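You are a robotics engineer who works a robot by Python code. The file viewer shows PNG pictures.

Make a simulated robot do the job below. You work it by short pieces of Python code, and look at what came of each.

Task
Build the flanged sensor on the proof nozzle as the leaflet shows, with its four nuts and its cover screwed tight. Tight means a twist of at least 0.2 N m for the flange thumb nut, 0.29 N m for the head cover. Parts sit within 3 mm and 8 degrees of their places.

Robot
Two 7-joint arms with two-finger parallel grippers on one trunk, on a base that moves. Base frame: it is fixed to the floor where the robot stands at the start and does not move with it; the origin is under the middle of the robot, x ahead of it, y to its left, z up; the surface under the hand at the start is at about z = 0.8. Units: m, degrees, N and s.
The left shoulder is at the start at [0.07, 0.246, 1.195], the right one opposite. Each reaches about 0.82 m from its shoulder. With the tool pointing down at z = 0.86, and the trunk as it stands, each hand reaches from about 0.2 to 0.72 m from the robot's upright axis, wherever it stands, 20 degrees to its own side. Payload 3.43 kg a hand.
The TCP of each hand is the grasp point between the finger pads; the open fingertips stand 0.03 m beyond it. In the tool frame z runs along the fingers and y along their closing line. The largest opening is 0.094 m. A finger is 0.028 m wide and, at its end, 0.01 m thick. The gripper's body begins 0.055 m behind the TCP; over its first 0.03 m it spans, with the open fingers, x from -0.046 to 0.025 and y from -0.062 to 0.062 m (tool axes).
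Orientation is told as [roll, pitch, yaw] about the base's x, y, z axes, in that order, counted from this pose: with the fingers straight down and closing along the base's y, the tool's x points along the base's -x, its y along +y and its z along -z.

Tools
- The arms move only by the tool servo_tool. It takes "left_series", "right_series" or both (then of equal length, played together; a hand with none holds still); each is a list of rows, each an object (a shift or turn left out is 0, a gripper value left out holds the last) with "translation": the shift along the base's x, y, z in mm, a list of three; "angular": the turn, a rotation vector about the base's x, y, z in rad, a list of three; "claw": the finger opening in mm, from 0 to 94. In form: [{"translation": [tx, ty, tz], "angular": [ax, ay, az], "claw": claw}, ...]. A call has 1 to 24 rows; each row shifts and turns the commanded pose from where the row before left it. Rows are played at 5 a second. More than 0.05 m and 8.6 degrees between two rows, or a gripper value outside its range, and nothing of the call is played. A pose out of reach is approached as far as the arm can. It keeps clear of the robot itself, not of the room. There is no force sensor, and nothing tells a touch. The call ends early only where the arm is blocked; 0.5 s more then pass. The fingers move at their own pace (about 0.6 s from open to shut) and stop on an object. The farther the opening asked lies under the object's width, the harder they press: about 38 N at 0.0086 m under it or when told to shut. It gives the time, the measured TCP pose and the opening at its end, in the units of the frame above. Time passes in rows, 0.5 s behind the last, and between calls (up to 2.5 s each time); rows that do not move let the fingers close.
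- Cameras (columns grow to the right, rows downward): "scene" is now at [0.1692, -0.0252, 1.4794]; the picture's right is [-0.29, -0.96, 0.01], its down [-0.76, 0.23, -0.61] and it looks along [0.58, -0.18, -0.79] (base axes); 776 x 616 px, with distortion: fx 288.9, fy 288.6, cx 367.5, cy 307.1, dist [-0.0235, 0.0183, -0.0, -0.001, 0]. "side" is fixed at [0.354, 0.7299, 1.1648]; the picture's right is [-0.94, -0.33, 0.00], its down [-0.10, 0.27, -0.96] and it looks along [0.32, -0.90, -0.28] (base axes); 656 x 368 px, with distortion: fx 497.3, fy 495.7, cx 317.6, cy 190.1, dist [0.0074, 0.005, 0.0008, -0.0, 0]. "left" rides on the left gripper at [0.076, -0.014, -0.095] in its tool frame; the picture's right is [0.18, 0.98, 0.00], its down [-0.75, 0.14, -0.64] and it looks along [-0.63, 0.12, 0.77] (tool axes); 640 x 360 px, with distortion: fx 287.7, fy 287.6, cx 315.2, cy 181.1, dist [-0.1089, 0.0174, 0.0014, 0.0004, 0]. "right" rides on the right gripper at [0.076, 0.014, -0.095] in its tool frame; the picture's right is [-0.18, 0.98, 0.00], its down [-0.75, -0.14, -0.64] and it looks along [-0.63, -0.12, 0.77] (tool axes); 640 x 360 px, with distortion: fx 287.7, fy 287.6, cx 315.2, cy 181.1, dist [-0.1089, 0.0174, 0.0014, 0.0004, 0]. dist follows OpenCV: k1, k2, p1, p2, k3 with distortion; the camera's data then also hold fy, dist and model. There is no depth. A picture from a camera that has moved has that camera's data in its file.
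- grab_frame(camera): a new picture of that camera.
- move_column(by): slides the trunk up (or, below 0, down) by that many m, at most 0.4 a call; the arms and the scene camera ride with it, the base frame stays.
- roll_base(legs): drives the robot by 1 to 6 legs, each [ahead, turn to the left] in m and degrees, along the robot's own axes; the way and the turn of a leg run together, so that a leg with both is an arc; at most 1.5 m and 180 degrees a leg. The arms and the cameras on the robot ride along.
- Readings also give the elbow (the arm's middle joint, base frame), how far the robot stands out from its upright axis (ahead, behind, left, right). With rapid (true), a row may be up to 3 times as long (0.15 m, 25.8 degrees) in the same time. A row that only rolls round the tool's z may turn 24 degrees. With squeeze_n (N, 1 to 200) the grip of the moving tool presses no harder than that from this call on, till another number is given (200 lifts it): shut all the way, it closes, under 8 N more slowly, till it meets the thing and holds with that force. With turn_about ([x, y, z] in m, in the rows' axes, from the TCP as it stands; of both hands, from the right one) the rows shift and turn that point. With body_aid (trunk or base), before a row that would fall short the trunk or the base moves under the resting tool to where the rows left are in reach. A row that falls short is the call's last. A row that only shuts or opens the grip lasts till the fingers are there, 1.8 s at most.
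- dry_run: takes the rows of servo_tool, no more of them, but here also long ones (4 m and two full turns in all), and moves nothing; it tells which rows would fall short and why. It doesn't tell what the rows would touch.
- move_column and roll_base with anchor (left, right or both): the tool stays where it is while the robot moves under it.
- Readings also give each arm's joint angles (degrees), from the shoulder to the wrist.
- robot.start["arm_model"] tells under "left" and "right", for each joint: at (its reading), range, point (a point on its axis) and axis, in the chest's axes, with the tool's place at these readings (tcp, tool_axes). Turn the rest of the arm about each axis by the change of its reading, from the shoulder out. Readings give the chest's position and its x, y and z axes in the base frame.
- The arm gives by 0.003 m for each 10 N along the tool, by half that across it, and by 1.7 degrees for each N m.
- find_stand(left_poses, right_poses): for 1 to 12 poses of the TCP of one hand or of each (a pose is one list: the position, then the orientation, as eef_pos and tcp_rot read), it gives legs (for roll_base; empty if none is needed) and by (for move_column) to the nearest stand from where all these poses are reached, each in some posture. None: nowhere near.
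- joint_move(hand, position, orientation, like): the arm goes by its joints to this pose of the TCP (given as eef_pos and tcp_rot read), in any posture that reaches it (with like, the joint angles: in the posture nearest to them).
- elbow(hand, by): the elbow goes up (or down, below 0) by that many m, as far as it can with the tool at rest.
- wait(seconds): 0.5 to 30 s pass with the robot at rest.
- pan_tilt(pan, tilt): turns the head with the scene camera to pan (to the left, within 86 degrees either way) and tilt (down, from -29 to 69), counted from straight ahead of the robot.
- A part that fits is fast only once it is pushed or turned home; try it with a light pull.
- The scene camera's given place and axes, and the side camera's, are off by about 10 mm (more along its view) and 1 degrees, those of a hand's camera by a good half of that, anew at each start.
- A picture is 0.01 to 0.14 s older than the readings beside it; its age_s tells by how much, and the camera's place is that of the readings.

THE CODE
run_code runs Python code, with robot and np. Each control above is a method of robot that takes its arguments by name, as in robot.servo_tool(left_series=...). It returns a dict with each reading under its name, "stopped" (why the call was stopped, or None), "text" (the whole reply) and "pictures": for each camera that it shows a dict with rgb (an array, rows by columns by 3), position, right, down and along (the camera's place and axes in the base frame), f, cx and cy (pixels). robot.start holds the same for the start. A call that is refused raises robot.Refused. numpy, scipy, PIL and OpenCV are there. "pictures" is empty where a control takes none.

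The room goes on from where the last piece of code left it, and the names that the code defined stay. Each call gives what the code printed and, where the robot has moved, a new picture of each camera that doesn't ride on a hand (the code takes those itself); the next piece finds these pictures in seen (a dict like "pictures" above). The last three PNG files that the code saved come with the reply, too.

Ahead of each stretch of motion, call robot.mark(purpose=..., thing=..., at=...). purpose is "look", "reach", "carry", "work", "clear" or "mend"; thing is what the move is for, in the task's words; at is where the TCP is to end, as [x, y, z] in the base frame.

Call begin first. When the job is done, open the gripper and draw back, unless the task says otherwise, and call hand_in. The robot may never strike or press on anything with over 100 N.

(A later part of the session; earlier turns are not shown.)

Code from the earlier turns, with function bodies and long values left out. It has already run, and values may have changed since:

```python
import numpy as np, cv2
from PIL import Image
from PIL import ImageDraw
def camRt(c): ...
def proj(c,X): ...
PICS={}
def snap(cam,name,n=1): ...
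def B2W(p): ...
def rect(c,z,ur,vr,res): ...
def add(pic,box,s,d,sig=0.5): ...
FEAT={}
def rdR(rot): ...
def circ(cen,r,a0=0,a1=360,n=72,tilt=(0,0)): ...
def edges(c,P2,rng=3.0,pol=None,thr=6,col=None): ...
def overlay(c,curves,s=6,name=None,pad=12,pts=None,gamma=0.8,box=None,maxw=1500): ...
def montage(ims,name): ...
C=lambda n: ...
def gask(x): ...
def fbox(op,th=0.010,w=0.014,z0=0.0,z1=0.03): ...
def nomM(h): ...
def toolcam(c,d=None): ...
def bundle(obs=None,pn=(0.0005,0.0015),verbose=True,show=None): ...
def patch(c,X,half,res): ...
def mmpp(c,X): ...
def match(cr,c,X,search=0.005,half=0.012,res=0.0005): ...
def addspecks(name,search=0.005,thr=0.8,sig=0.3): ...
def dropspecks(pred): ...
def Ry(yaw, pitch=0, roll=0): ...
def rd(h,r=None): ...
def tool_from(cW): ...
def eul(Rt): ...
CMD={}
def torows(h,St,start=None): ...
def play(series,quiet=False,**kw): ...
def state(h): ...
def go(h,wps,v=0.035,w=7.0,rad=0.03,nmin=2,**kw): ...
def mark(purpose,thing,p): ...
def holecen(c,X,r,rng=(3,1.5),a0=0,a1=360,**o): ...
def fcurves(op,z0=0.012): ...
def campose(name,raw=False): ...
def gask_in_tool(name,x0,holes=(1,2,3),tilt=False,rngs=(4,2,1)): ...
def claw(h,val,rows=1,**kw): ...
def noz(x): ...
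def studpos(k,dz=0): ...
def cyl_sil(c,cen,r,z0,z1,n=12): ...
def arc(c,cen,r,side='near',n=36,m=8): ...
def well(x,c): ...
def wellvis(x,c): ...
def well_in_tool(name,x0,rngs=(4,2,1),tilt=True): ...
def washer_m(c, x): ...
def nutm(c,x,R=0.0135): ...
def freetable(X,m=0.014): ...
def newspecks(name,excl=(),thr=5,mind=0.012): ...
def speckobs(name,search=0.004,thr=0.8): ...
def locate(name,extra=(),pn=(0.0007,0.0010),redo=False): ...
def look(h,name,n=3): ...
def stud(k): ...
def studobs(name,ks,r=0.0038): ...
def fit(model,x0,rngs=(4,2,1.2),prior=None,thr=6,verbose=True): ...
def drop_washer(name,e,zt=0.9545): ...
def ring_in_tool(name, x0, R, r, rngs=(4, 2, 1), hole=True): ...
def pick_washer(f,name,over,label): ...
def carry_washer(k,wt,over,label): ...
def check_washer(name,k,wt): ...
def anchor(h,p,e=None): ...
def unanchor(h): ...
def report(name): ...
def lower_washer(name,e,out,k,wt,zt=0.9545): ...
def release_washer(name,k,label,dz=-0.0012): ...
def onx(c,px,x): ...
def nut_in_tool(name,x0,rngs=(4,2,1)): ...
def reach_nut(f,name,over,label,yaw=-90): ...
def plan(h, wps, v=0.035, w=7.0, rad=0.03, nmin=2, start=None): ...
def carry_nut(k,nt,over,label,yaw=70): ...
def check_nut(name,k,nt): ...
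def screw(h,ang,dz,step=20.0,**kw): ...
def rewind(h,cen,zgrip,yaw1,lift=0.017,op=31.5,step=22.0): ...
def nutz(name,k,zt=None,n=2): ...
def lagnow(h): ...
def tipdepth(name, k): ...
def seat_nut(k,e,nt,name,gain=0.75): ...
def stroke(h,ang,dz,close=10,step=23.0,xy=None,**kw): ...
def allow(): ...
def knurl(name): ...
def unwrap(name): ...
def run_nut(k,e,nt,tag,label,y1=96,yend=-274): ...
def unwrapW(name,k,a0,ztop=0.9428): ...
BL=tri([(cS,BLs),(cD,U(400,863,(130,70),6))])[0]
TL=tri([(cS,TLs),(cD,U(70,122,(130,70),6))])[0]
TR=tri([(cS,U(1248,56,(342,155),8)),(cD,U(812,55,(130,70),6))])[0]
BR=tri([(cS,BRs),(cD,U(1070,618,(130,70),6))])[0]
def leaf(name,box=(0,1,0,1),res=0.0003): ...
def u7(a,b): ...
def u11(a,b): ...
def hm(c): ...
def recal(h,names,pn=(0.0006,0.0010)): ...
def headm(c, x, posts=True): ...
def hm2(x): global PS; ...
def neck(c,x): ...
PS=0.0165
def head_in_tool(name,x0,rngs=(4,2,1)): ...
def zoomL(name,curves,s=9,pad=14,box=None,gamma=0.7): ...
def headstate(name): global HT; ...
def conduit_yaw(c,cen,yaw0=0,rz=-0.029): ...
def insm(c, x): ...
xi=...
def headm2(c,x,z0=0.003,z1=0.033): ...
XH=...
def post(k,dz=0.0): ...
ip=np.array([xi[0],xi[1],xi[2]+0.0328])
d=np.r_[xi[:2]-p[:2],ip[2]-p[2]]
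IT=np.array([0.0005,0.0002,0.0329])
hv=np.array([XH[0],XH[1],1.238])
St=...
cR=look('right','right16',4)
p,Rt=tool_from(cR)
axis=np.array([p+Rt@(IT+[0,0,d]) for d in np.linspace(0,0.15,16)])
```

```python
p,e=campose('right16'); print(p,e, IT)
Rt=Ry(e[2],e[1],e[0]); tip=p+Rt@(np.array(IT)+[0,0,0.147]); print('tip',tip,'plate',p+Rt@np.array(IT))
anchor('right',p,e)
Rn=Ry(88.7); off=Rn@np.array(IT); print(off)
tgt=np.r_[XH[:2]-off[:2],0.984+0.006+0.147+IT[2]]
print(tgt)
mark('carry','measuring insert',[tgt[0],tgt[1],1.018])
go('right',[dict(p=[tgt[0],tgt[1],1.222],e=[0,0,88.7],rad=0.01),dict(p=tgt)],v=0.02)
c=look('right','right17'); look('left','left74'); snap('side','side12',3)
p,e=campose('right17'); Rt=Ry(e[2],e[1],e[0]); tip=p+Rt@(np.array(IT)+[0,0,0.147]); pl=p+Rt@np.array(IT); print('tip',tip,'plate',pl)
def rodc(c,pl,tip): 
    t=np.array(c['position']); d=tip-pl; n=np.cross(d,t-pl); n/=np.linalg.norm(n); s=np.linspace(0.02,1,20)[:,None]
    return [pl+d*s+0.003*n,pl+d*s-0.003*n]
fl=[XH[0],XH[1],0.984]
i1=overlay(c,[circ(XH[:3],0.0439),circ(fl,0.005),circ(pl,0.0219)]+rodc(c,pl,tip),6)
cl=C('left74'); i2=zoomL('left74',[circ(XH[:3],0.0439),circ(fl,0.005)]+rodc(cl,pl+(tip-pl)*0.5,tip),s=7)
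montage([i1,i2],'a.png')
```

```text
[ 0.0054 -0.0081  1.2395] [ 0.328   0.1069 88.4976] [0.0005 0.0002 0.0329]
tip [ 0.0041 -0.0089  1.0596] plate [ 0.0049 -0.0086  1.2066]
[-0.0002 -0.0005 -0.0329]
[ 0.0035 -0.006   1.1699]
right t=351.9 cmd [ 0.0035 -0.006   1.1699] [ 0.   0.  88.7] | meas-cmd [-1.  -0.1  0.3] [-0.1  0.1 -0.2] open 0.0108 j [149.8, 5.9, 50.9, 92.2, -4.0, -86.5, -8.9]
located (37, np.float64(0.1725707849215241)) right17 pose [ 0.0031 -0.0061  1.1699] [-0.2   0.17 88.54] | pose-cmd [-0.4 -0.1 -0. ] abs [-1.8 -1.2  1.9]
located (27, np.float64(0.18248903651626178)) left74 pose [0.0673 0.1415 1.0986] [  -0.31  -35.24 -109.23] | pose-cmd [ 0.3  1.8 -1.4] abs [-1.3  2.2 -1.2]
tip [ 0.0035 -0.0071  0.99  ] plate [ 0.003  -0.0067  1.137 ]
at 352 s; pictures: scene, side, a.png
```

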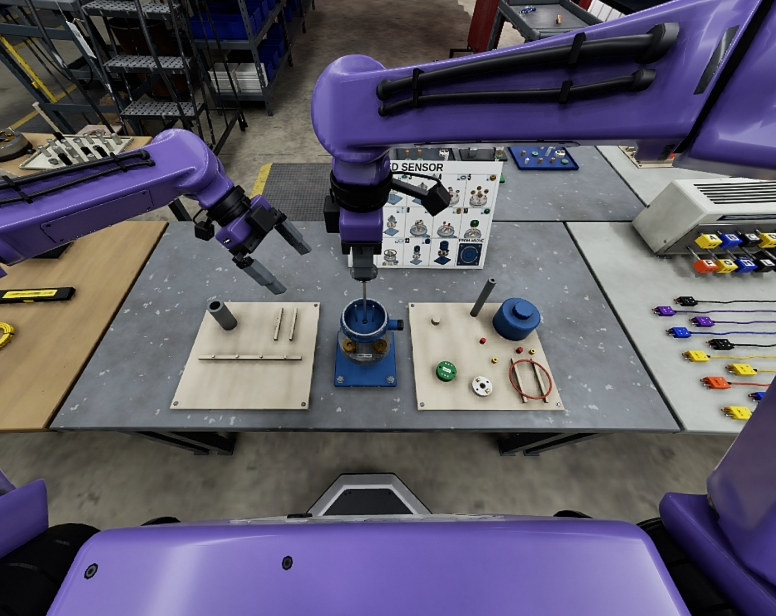

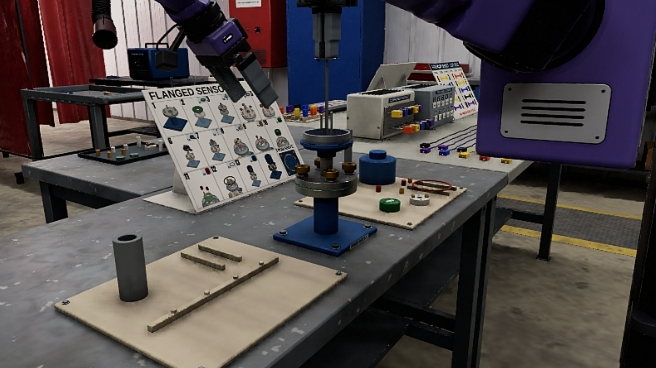

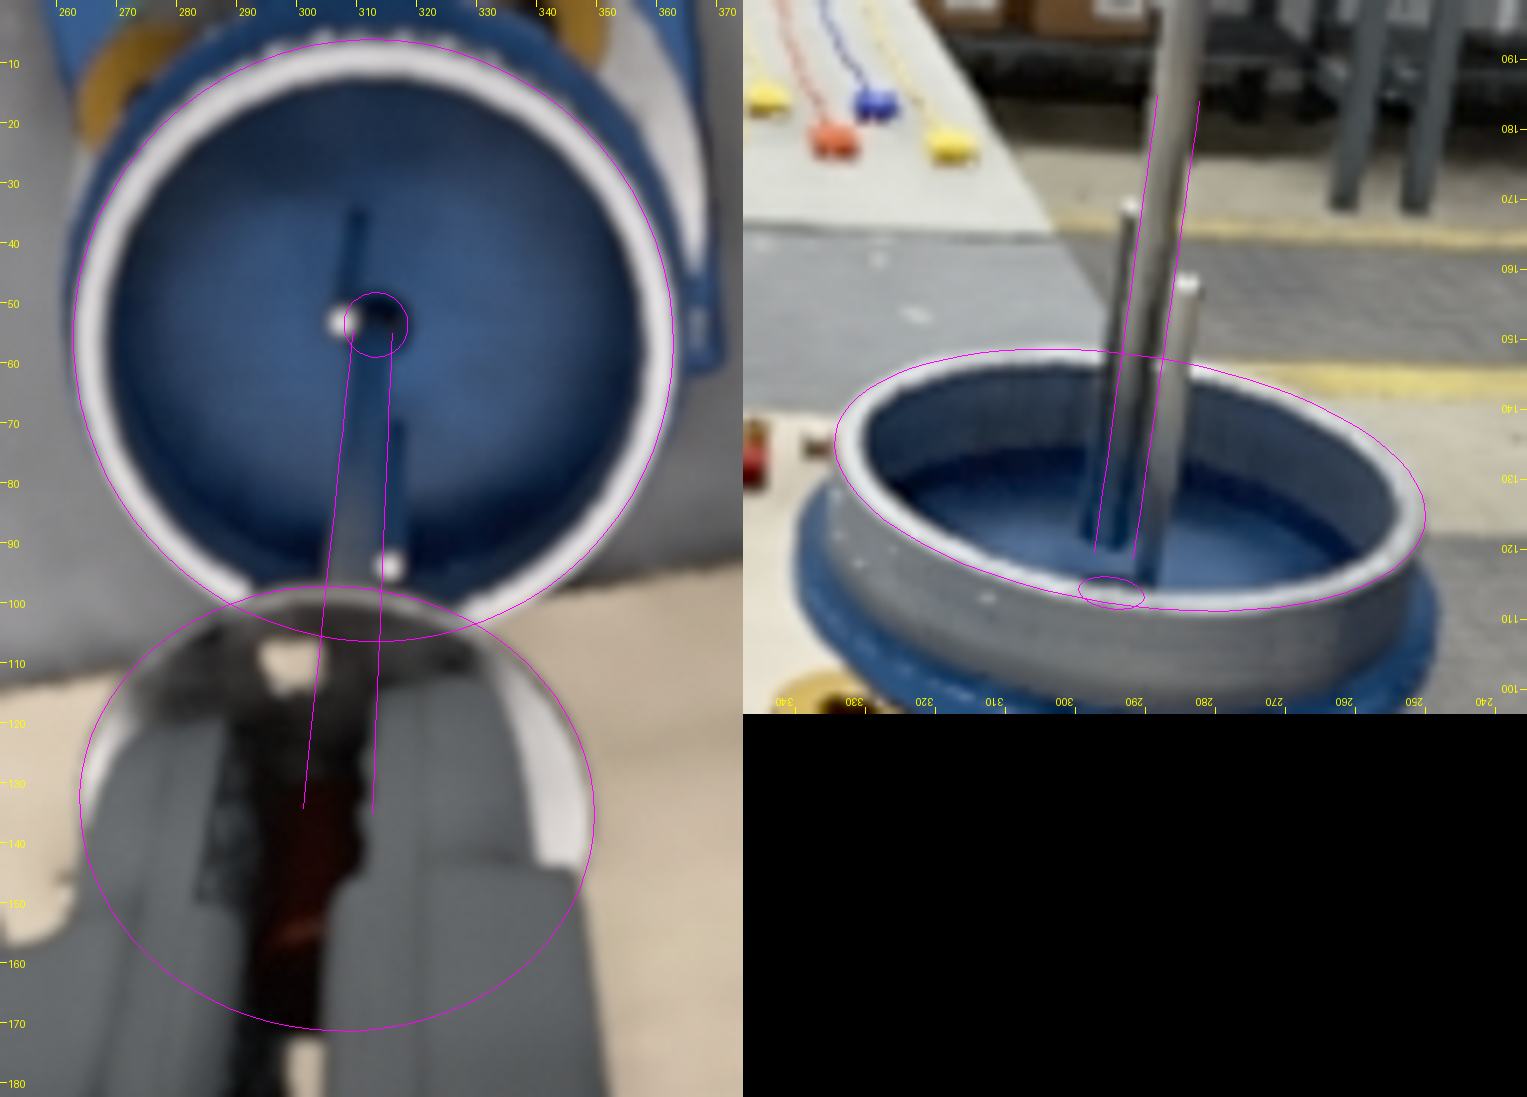

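```python
def lag(h): return (rd(h)[0]-CMD[h]['p'])*1e3
l0=lag('right')
go('right',[dict(d=[0.0001,0.0004,-0.017])],v=0.006)
print(lag('right')-l0)
if (lag('right')-l0)[2]<1.0:
    go('right',[dict(p=[0.0036,-0.0057,1.082])],v=0.012)
c=look('right','right18'); cl=look('left','left75'); snap('side','side13',3)
p,e=campose('right18'); Rt=Ry(e[2],e[1],e[0]); pl=p+Rt@np.array(IT); print('plate',pl)
def post(i,z=1.0413): 
    s=1 if i==0 else -1
    return np.r_[XH[:2]+s*PS*np.array([-np.sin(XH[3]),np.cos(XH[3])]),z]
print(XH,post(0),post(1))
i1=overlay(c,[circ(XH[:3],0.0439),circ(pl,0.0219),circ(post(1,pl[2]),0.0024),circ(post(1,1.0393),0.002)],7)
i2=zoomL('left75',[circ(XH[:3],0.0439),circ(pl,0.0219),circ(post(0,pl[2]),0.0024),circ(post(1,pl[2]),0.0024)],s=8)
montage([i1,i2],'a.png')
```

```text
right t=353.3 cmd [ 0.0036 -0.0056  1.1529] [ 0.   0.  88.7] | meas-cmd [-2.4  1.  -0.3] [-0.2  0.1 -0.1] open 0.0108 j [148.9, 5.6, 50.2, 94.0, -6.1, -83.1, -9.5]
[-1.3845  1.0318 -0.6   ]
right t=355.6 cmd [ 0.0036 -0.0057  1.082 ] [ 0.   0.  88.7] | meas-cmd [-0.8  0.1 -1.5] [-0.2 -0.1 -0.2] open 0.0108 j [144.1, 3.5, 46.8, 98.6, -13.8, -70.7, -11.9]
located (33, np.float64(0.23050350647491988)) right18 pose [ 0.0026 -0.0058  1.0815] [-0.18 -0.09 88.55] | pose-cmd [-1.  -0.1 -0.5] abs [-2.4 -1.2  1.5]
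located (26, np.float64(0.15745802249663204)) left75 pose [0.0672 0.1415 1.0987] [  -0.3   -35.24 -109.22] | pose-cmd [ 0.2  1.8 -1.3] abs [-1.4  2.2 -1.1]
plate [ 0.0025 -0.0062  1.0486]
[ 0.0033 -0.0065  1.0058 -0.0332] [0.0038 0.01   1.0413] [ 0.0028 -0.023   1.0413]
at 356 s; pictures: scene, side, a.png
```

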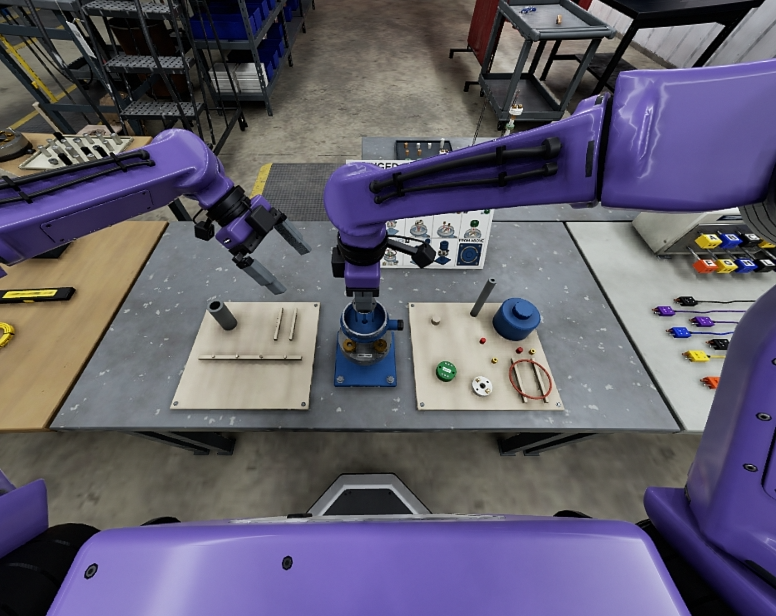

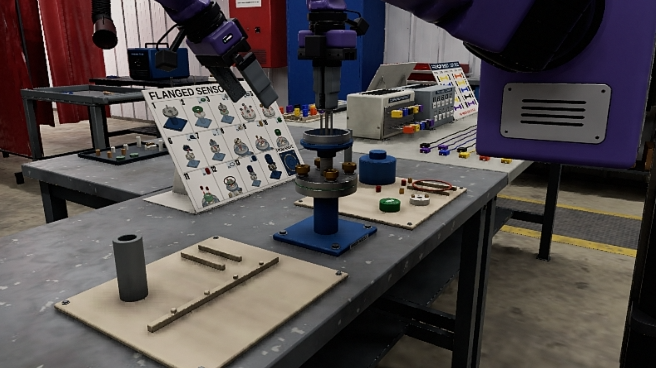

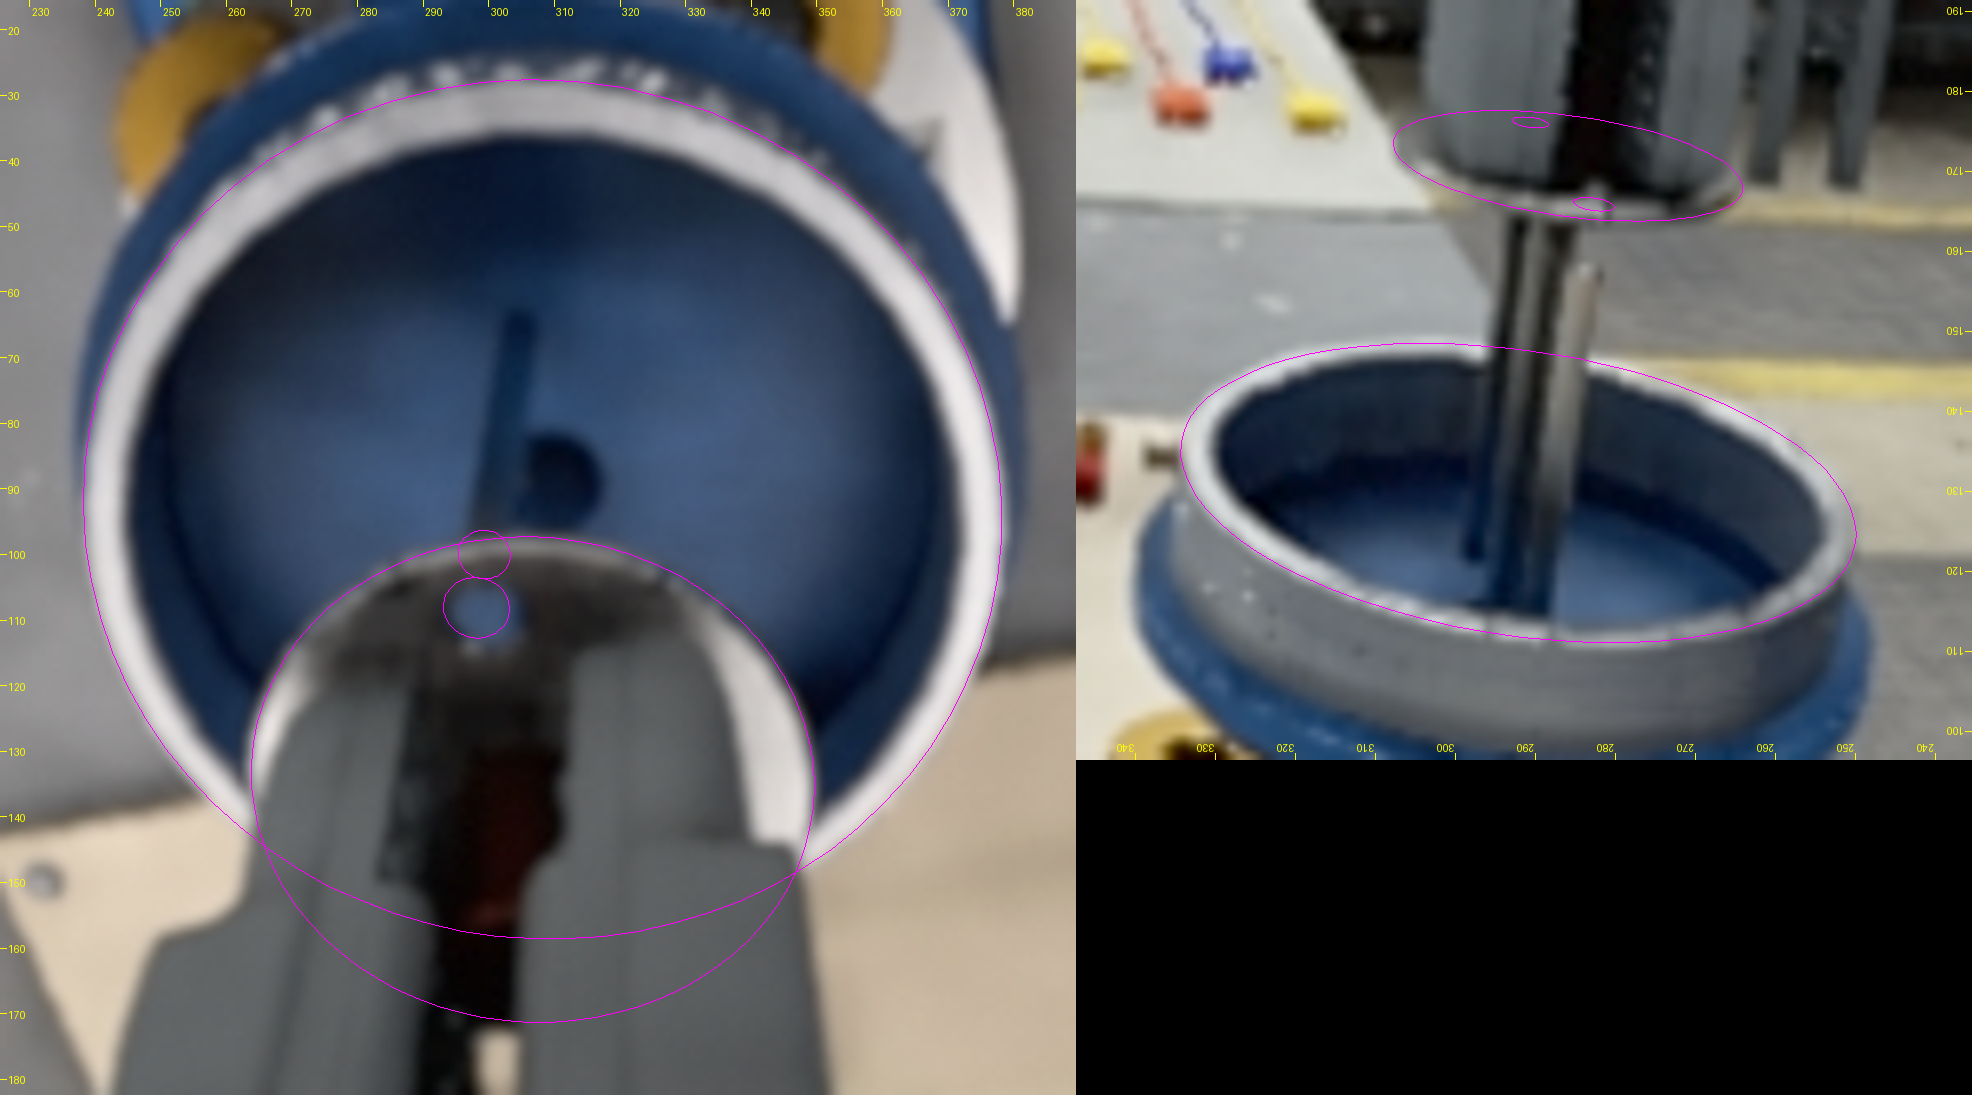

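```python
l0=lag('right')
go('right',[dict(d=[0.0008,-0.0002,-0.002],rad=0.001),dict(d=[0,0,-0.014])],v=0.004)
print(lag('right')-l0)
c=look('right','right19'); cl=look('left','left76')
p,e=campose('right19'); Rt=Ry(e[2],e[1],e[0]); pl=p+Rt@np.array(IT); print('plate',pl)
i1=overlay(c,[circ(XH[:3],0.0439),circ(pl,0.0219),circ(post(1,pl[2]),0.0024),circ(post(1,1.0393),0.002)],6)
i2=zoomL('left76',[circ(XH[:3],0.0439),circ(pl,0.0219),circ(post(0,pl[2]),0.0024),circ(post(0,1.0413),0.002)],s=8)
montage([i1,i2],'a.png')
```

```text
right t=357.3 cmd [ 0.0044 -0.0059  1.066 ] [ 0.   0.  88.7] | meas-cmd [ 0.   0.9 -0.3] [-0.1  0.  -0.2] open 0.0108 j [142.7, 2.6, 45.9, 99.0, -15.3, -68.2, -12.3]
[0.8011 0.8053 1.2   ]
located (28, np.float64(0.17232454797522745)) right19 pose [ 0.0033 -0.0055  1.0654] [-0.09  0.05 88.48] | pose-cmd [-1.1  0.4 -0.6] abs [-2.5 -0.7  1.3]
located (25, np.float64(0.17014566511145074)) left76 pose [0.0672 0.1414 1.0987] [  -0.31  -35.23 -109.23] | pose-cmd [ 0.2  1.7 -1.3] abs [-1.4  2.1 -1.1]
plate [ 0.0031 -0.006   1.0325]
at 357 s; pictures: scene, side, a.png
```

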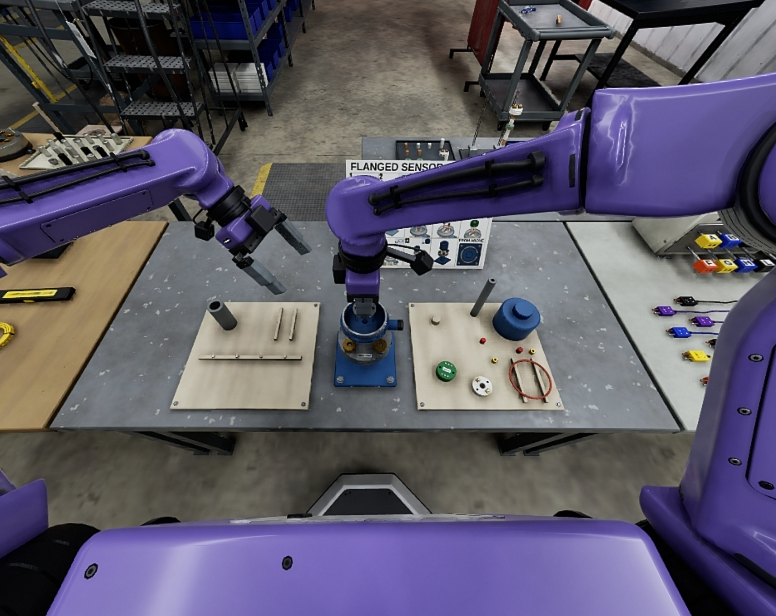

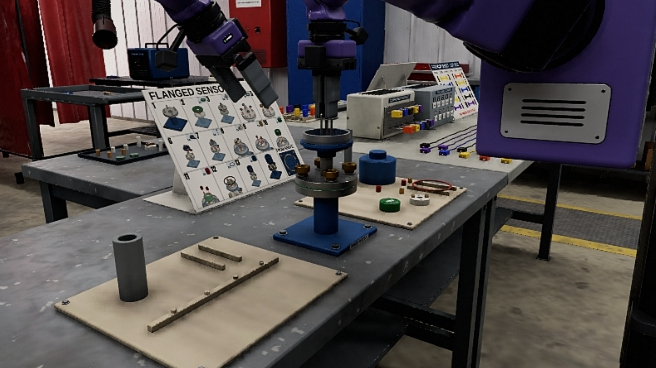

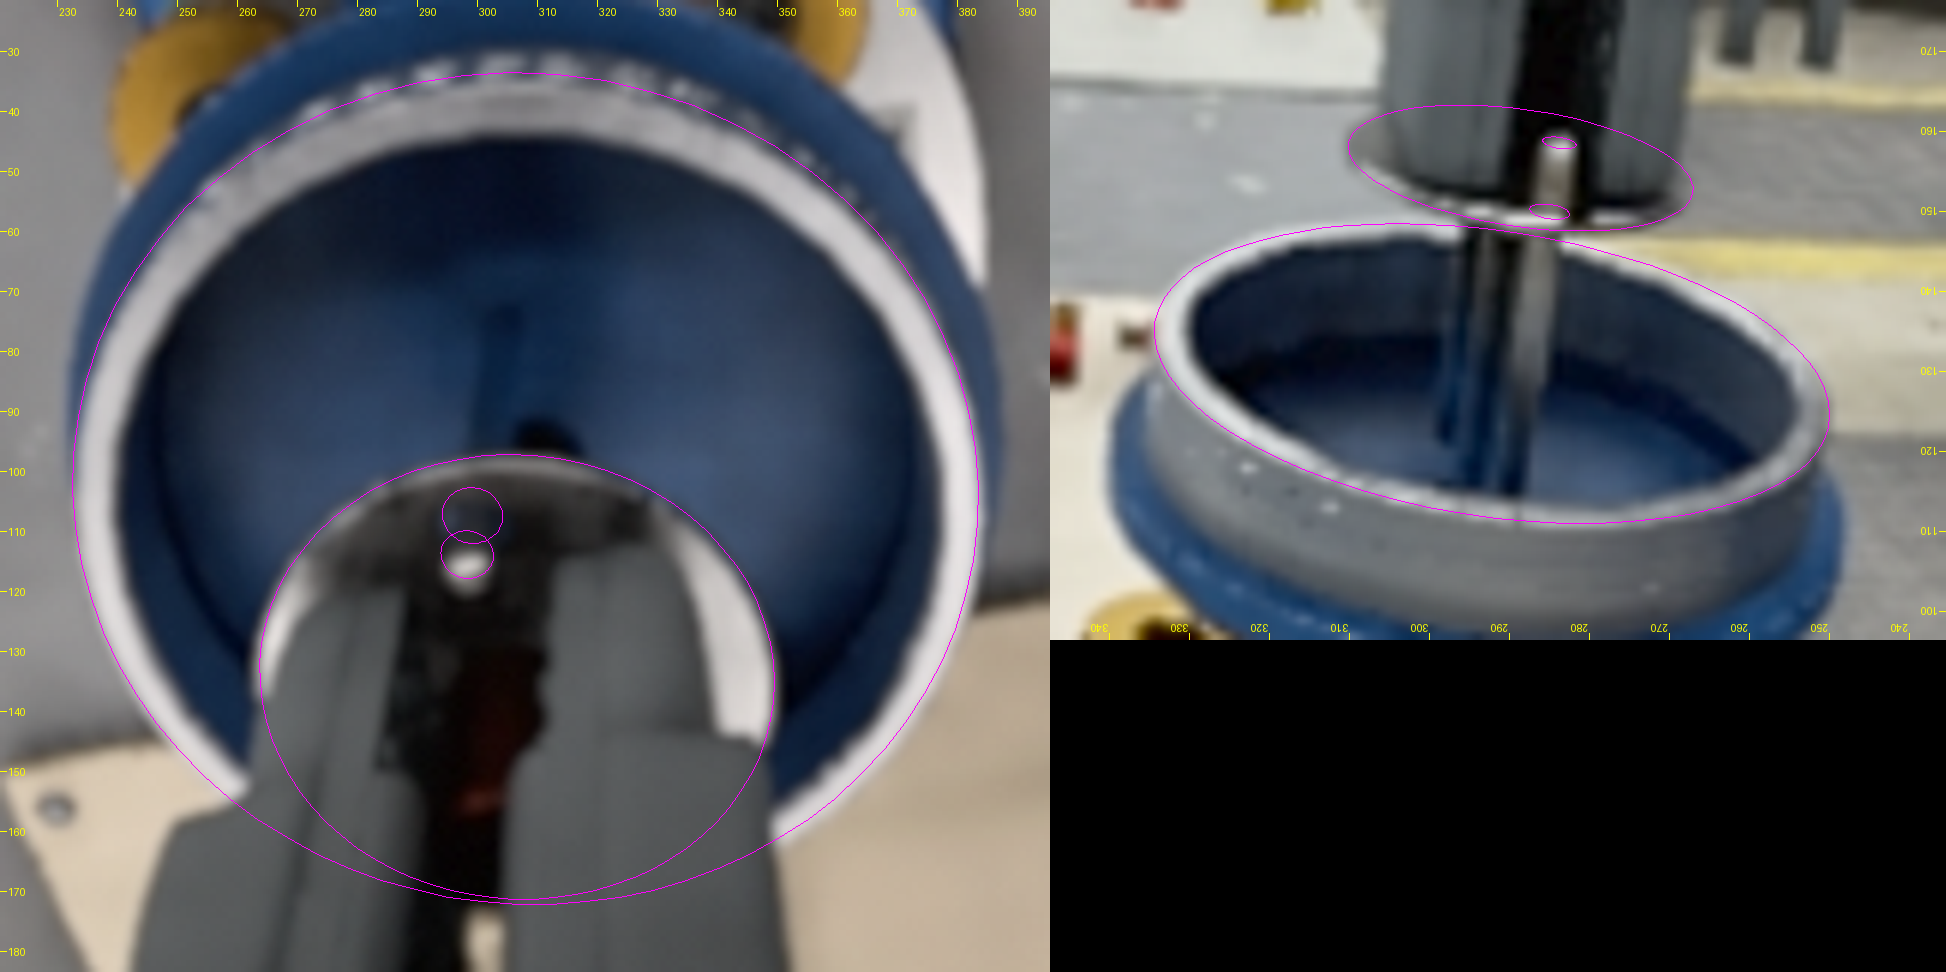

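```python
go('right',[dict(p=[0.0045,-0.0064,1.026],rad=0.002),dict(p=[0.0045,-0.0064,1.0175],v=0.004)],v=0.012)
c=look('right','right20'); cl=look('left','left77')
p,e=campose('right20'); Rt=Ry(e[2],e[1],e[0]); pl=p+Rt@np.array(IT); print('plate',pl)
i1=overlay(c,[circ(XH[:3],0.0439),circ(pl,0.0219),circ(post(1,pl[2]),0.0024),circ(post(1,1.0393),0.002)],4.5)
i2=zoomL('left77',[circ(XH[:3],0.0439),circ(pl,0.0219),circ(post(0,pl[2]),0.0024),circ(post(0,1.0413),0.002)],s=8)
montage([i1,i2],'a.png')
```

```text
right t=358.9 cmd [ 0.0045 -0.0064  1.0175] [ 0.   0.  88.7] | meas-cmd [-1.1  0.2  1.3] [-0.1 -0.2 -0.2] open 0.0108 j [137.9, 0.8, 43.8, 100.1, -21.1, -61.2, -12.4]
located (29, np.float64(0.20116886745916376)) right20 pose [ 0.0029 -0.0069  1.0189] [-0.17 -0.12 88.57] | pose-cmd [-1.6 -0.5  1.4] abs [-3.  -1.6  3.4]
located (26, np.float64(0.1417994419253339)) left77 pose [0.067  0.1417 1.0988] [  -0.29  -35.23 -109.24] | pose-cmd [-0.   2.  -1.2] abs [-1.6  2.4 -1. ]
plate [ 0.0028 -0.0073  0.986 ]
at 359 s; pictures: scene, side, a.png
```

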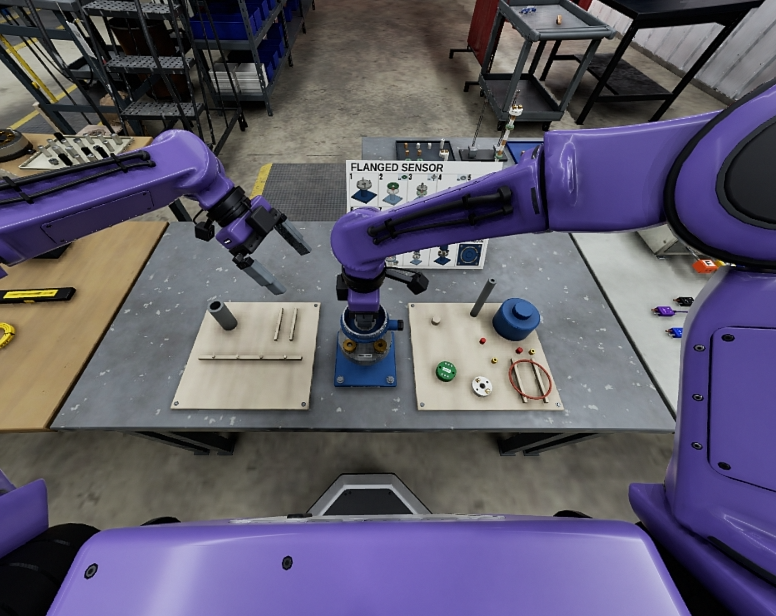

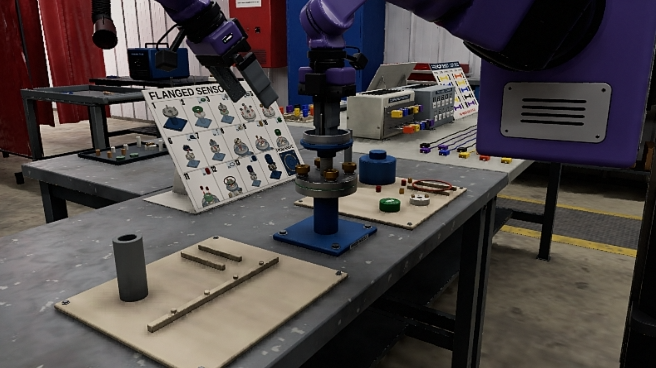

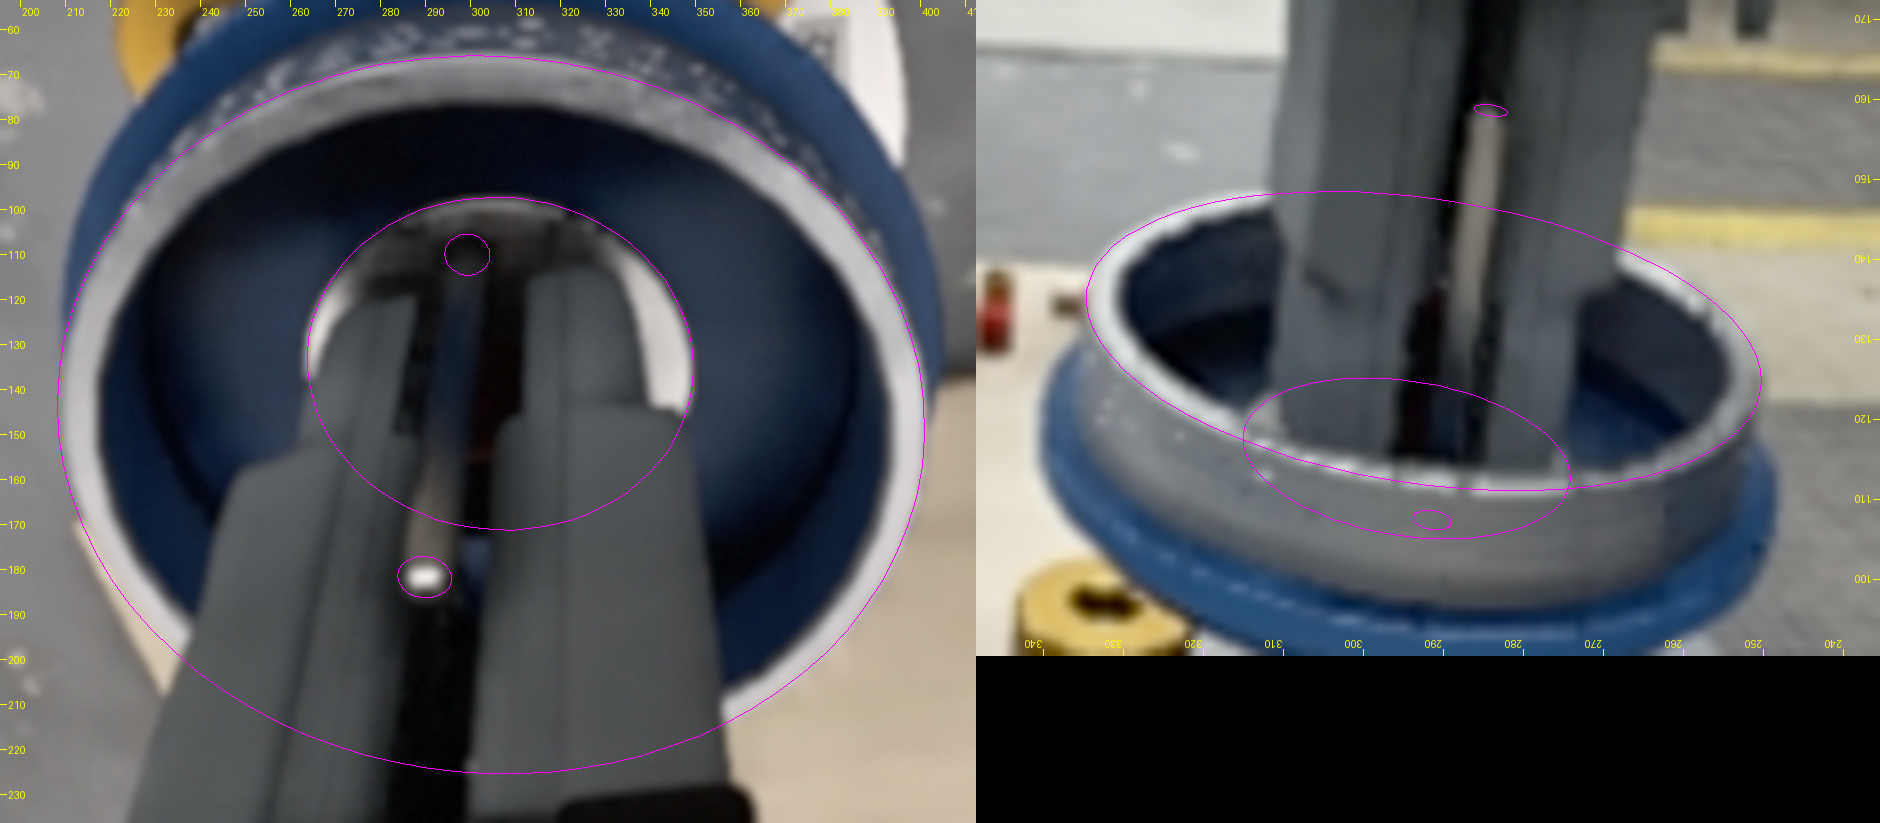

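```python
print(sorted(PICS.keys(),key=lambda s:(s.rstrip('0123456789'),int(''.join(ch for ch in s if ch.isdigit()) or 0))))
# which pictures see the leaflet's panels best
cen=(TL+TR+BL+BR)/4; nrm=np.cross(TR-TL,BL-TL); nrm/=np.linalg.norm(nrm)
ex=(BR-BL+TR-TL)/2; ey=(BL-TL+BR-TR)/2
def bestpics(a,b,k=4):
    Q=TL+a*ex+b*ey; out=[]
    for n in PICS:
        try: c=C(n)
        except Exception: continue
        R,t=camRt(c); Y=(Q-t)@R.T
        if Y[2]<0.02 or (Y[0]**2+Y[1]**2)>2.2*Y[2]**2: continue
        q=proj(c,np.array([Q,Q+ex/np.linalg.norm(ex)*0.001,Q+ey/np.linalg.norm(ey)*0.001])); H,W_=c['rgb'].shape[:2]
        if not(15<q[0,0]<W_-15 and 15<q[0,1]<H-15): continue
        if c['cam'] in('left','right') and q[0,1]>225: continue
        s=np.linalg.svd(np.array([q[1]-q[0],q[2]-q[0]]))[1]
        out.append((round(float(s[1]),2),n))
    return sorted(out)[::-1][:k]
for nm,(a,b) in {'8':(0.5,0.55),'9':(0.7,0.55),'10':(0.9,0.55),'11':(0.1,0.85),'12':(0.3,0.85),'13':(0.5,0.85),'14':(0.7,0.85),'above':(0.9,0.85)}.items(): print(nm,bestpics(a,b,6))
```

```text
['left0', 'left1', 'left2', 'left3', 'left4', 'left5', 'left6', 'left7', 'left8', 'left9', 'left10', 'left11', 'left12', 'left13', 'left14', 'left15', 'left16', 'left17', 'left19', 'left20', 'left21', 'left23', 'left24', 'left25', 'left27', 'left28', 'left29', 'left31', 'left32', 'left33', 'left34', 'left35', 'left36', 'left37', 'left38', 'left39', 'left40', 'left42', 'left43', 'left45', 'left46', 'left47', 'left48', 'left49', 'left50', 'left51', 'left52', 'left53', 'left54', 'left55', 'left56', 'left58', 'left60', 'left61', 'left62', 'left64', 'left66', 'left67', 'left68', 'left69', 'left70', 'left71', 'left72', 'left73', 'left74', 'left75', 'left76', 'left77', 'left18a', 'left18b', 'left19b', 'left22a', 'left22b',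 'left26a', 'left26b', 'left30a', 'left30b', 'left41_0', 'left41_1', 'left41_2', 'left41_3', 'left44a', 'left44b', 'left57a', 'left57b', 'left59a', 'left59b', 'left59c', 'left59d', 'left59e', 'left63a', 'left63b', 'left65a', 'left65b', 'left65c', 'left65d', 'left65e', 'right0', 'right1', 'right2', 'right3', 'right4', 'right5', 'right6', 'right7', 'right8', 'right9', 'right10', 'right11', 'right12', 'right13', 'right14', 'right15', 'right16', 'right17', 'right18', 'right19', 'right20', 'scene0', 'scene1', 'scene2', 'scene3', 'side0', 'side1', 'side2', 'side3', 'side4', 'side5', 'side6', 'side7', 'side8', 'side9', 'side10', 'side11', 'side12', 'side13']
8 [(0.5, 'left77'), (0.5, 'left76'), (0.5, 'left75'), (0.5, 'left74'), (0.5, 'left73'), (0.5, 'left72')]
9 [(1.02, 'right15'), (1.01, 'right14'), (0.96, 'right13'), (0.37, 'left77'), (0.37, 'left76'), (0.37, 'left75')]
10 [(1.23, 'right13'), (0.33, 'scene3'), (0.33, 'scene2'), (0.33, 'scene1'), (0.29, 'scene0'), (0.29, 'left77')]
11 [(0.95, 'left33'), (0.95, 'left32'), (0.95, 'left25'), (0.95, 'left24'), (0.94, 'left31'), (0.92, 'left23')]
12 [(0.92, 'left17'), (0.9, 'left16'), (0.89, 'left37'), (0.86, 'left21'), (0.86, 'left20'), (0.85, 'right19')]
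13 [(0.63, 'right15'), (0.63, 'right14'), (0.6, 'right13'), (0.55, 'left11'), (0.53, 'left1'), (0.48, 'left0')]
14 [(0.85, 'right15'), (0.85, 'right14'), (0.79, 'right13'), (0.54, 'left11'), (0.51, 'left1'), (0.4, 'right1')]
above [(1.08, 'right15'), (1.07, 'right14'), (0.97, 'right13'), (0.53, 'left11'), (0.49, 'left1'), (0.41, 'right1')]
at 359 s; pictures: none, as the robot has not moved
```

```python
a=leaf('right13',(0.55,1.0,0.35,1.0),0.00018); Image.fromarray(a).save('a.png')
b=leaf('left77',(0.0,1.0,0.35,1.0),0.00022); Image.fromarray(b).save('b.png')
ims=[Image.fromarray(leaf(n,bx,0.00015)) for n,bx in [('left33',(0,0.22,0.68,1.0)),('left17',(0.19,0.42,0.68,1.0)),('right15',(0.39,0.8,0.68,1.0))]]
montage(ims,'c.png')
```

```text
at 359 s; pictures: a.png, b.png
```

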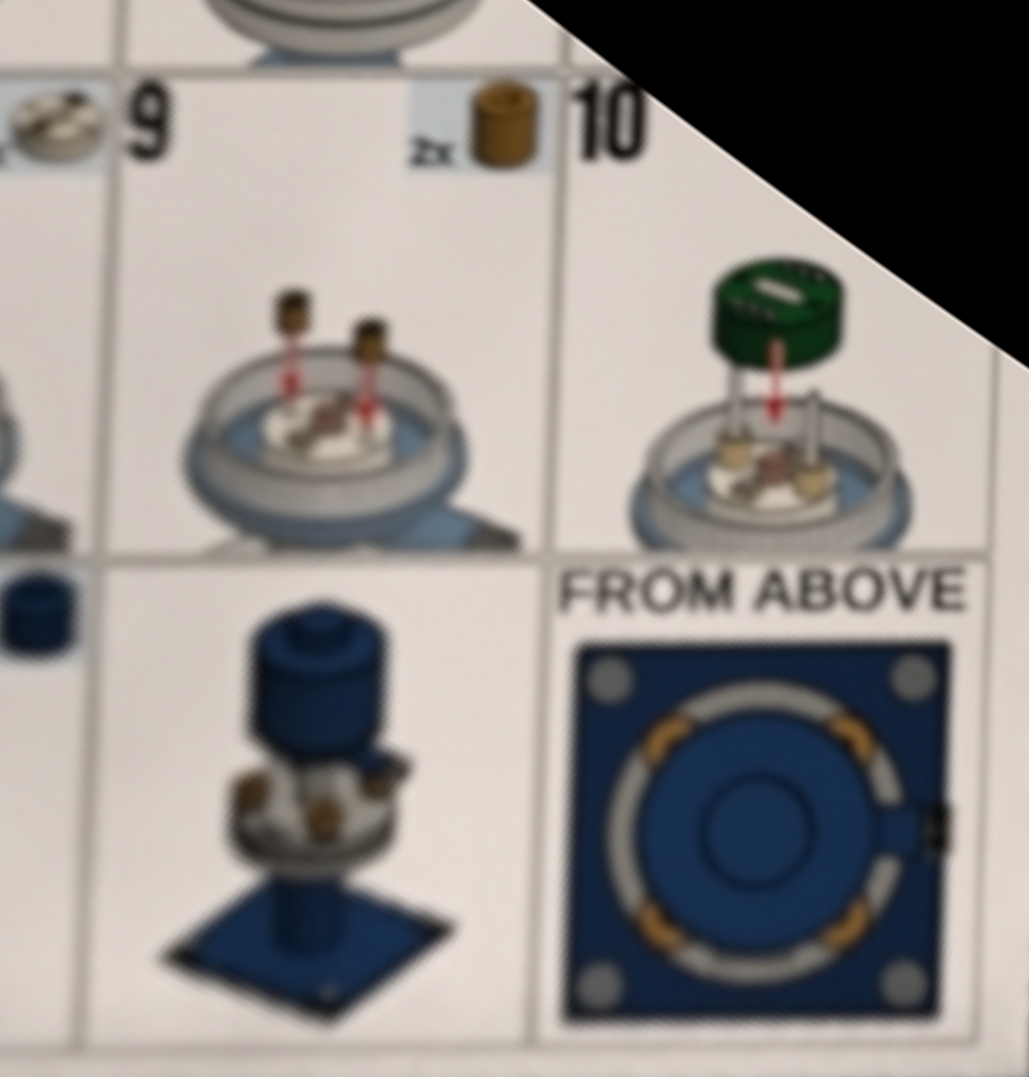

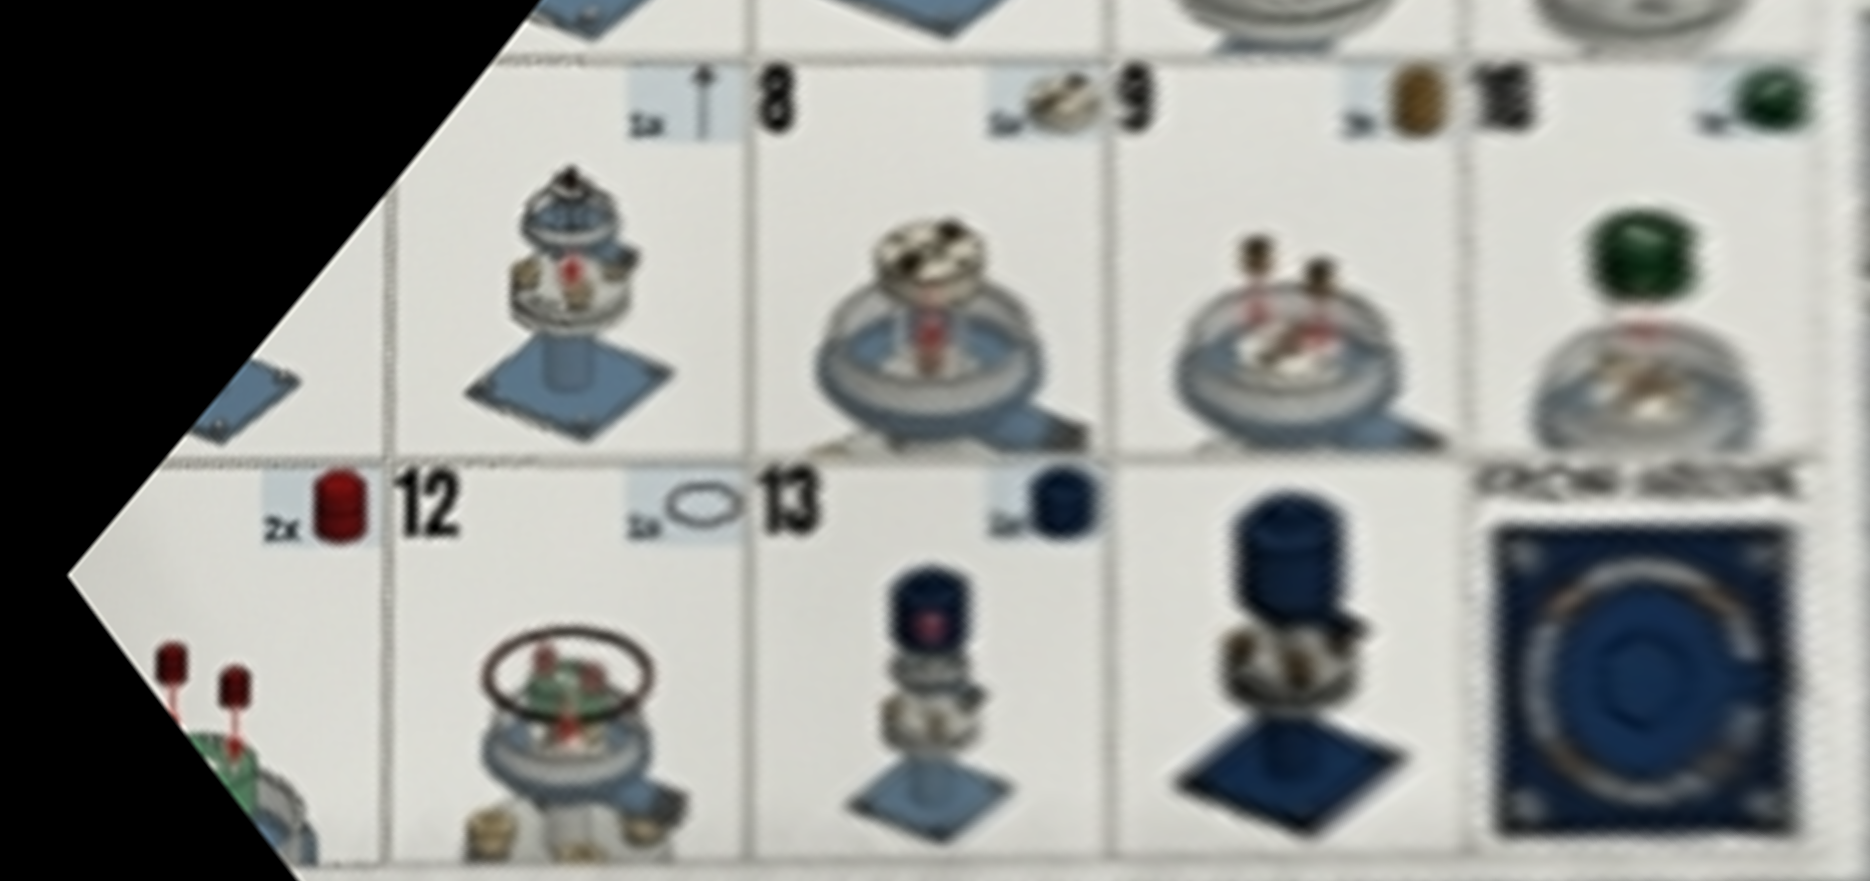

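```python
snap('scene','scene4',4)
def visible(X,k=8,cams=('left','right','scene','side')):
    out=[]
    for n in PICS:
        if PICS[n]['cam'] not in cams: continue
        c=C(n); R,t=camRt(c); Y=(np.array(X)-t)@R.T
        if Y[2]<0.02 or (Y[0]**2+Y[1]**2)>2.2*Y[2]**2: continue
        q=proj(c,X)[0]; H,W_=c['rgb'].shape[:2]
        if not(12<q[0]<W_-12 and 12<q[1]<H-12): continue
        if c['cam'] in('left','right') and q[1]>235: continue
        out.append((round(float(np.linalg.norm(Y)/c['f']*1e3),2),n,q.round(0).tolist()))
    return sorted(out)[:k]
for k in ['white','green','cover']: print(k,FEAT[k],visible(FEAT[k],10))
def rect(name,cen,half=0.035,res=0.00015,gamma=1.0):
    # top view (u up, v left) of the plane z=cen[2]
    c=C(name); a=np.arange(half,-half,-res); Ug,Vg=np.meshgrid(a,a,indexing='ij')
    Q=np.stack([cen[0]+Ug.ravel(),cen[1]+Vg.ravel(),np.full(Ug.size,cen[2])],1); q=proj(c,Q).astype(np.float32)
    im=cv2.remap(np.asarray(c.get('rgbf',c['rgb'])).astype(np.float32),q[:,0].reshape(Ug.shape),q[:,1].reshape(Ug.shape),cv2.INTER_CUBIC)
    im=Image.fromarray((255*(np.clip(im,0,255)/255)**gamma).astype(np.uint8)); d=ImageDraw.Draw(im); n=im.width
    for k in range(-int(half*100),int(half*100)+1):
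        x=(half-k*0.01)/res; d.line([(x,0),(x,7)],fill=(255,255,0)); d.line([(0,x),(7,x)],fill=(255,255,0))
    d.line([(n/2-5,n/2),(n/2+5,n/2)],fill=(255,0,255)); d.line([(n/2,n/2-5),(n/2,n/2+5)],fill=(255,0,255)); d.text((10,10),name,fill=(255,255,0))
    return im
vs=[v[1] for v in visible(FEAT['white'],3)]+['scene4']
montage([rect(n,[FEAT['white'][0],FEAT['white'][1],0.817]) for n in vs],'a.png')
vs=[v[1] for v in visible(FEAT['green'],3)]+['scene4']
montage([rect(n,FEAT['green']) for n in vs],'b.png')
```

```text
white [-0.077  -0.2814  0.8205] [(1.18, 'right15', [537.0, 55.0]), (1.19, 'right14', [536.0, 57.0]), (1.25, 'right13', [522.0, 45.0]), (1.32, 'left34', [66.0, 137.0]), (1.33, 'left41_0', [80.0, 159.0]), (1.34, 'left41_2', [546.0, 157.0]), (1.46, 'right10', [41.0, 38.0]), (1.46, 'right11', [40.0, 38.0]), (1.46, 'right12', [40.0, 37.0]), (1.46, 'right9', [41.0, 37.0])]
green [-0.0397 -0.2013  0.826 ] [(1.09, 'left34', [131.0, 119.0]), (1.1, 'left41_0', [139.0, 137.0]), (1.11, 'left41_2', [489.0, 135.0]), (1.14, 'left20', [280.0, 216.0]), (1.14, 'left21', [279.0, 215.0]), (1.15, 'left17', [222.0, 209.0]), (1.17, 'left16', [223.0, 203.0]), (1.17, 'left19', [278.0, 210.0]), (1.17, 'left19b', [278.0, 210.0]), (1.18, 'left37', [224.0, 201.0])]
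cover [ 0.0935 -0.4013  0.8868] [(1.75, 'right10', [32.0, 209.0]), (1.75, 'right11', [32.0, 210.0]), (1.75, 'right12', [31.0, 210.0]), (1.75, 'right9', [32.0, 209.0]), (1.76, 'right7', [35.0, 207.0]), (1.76, 'right8', [34.0, 207.0]), (1.77, 'right6', [37.0, 204.0]), (1.78, 'right5', [41.0, 194.0]), (1.79, 'right1', [480.0, 147.0]), (1.8, 'right0', [392.0, 190.0])]
at 359 s; pictures: a.png, b.png
```

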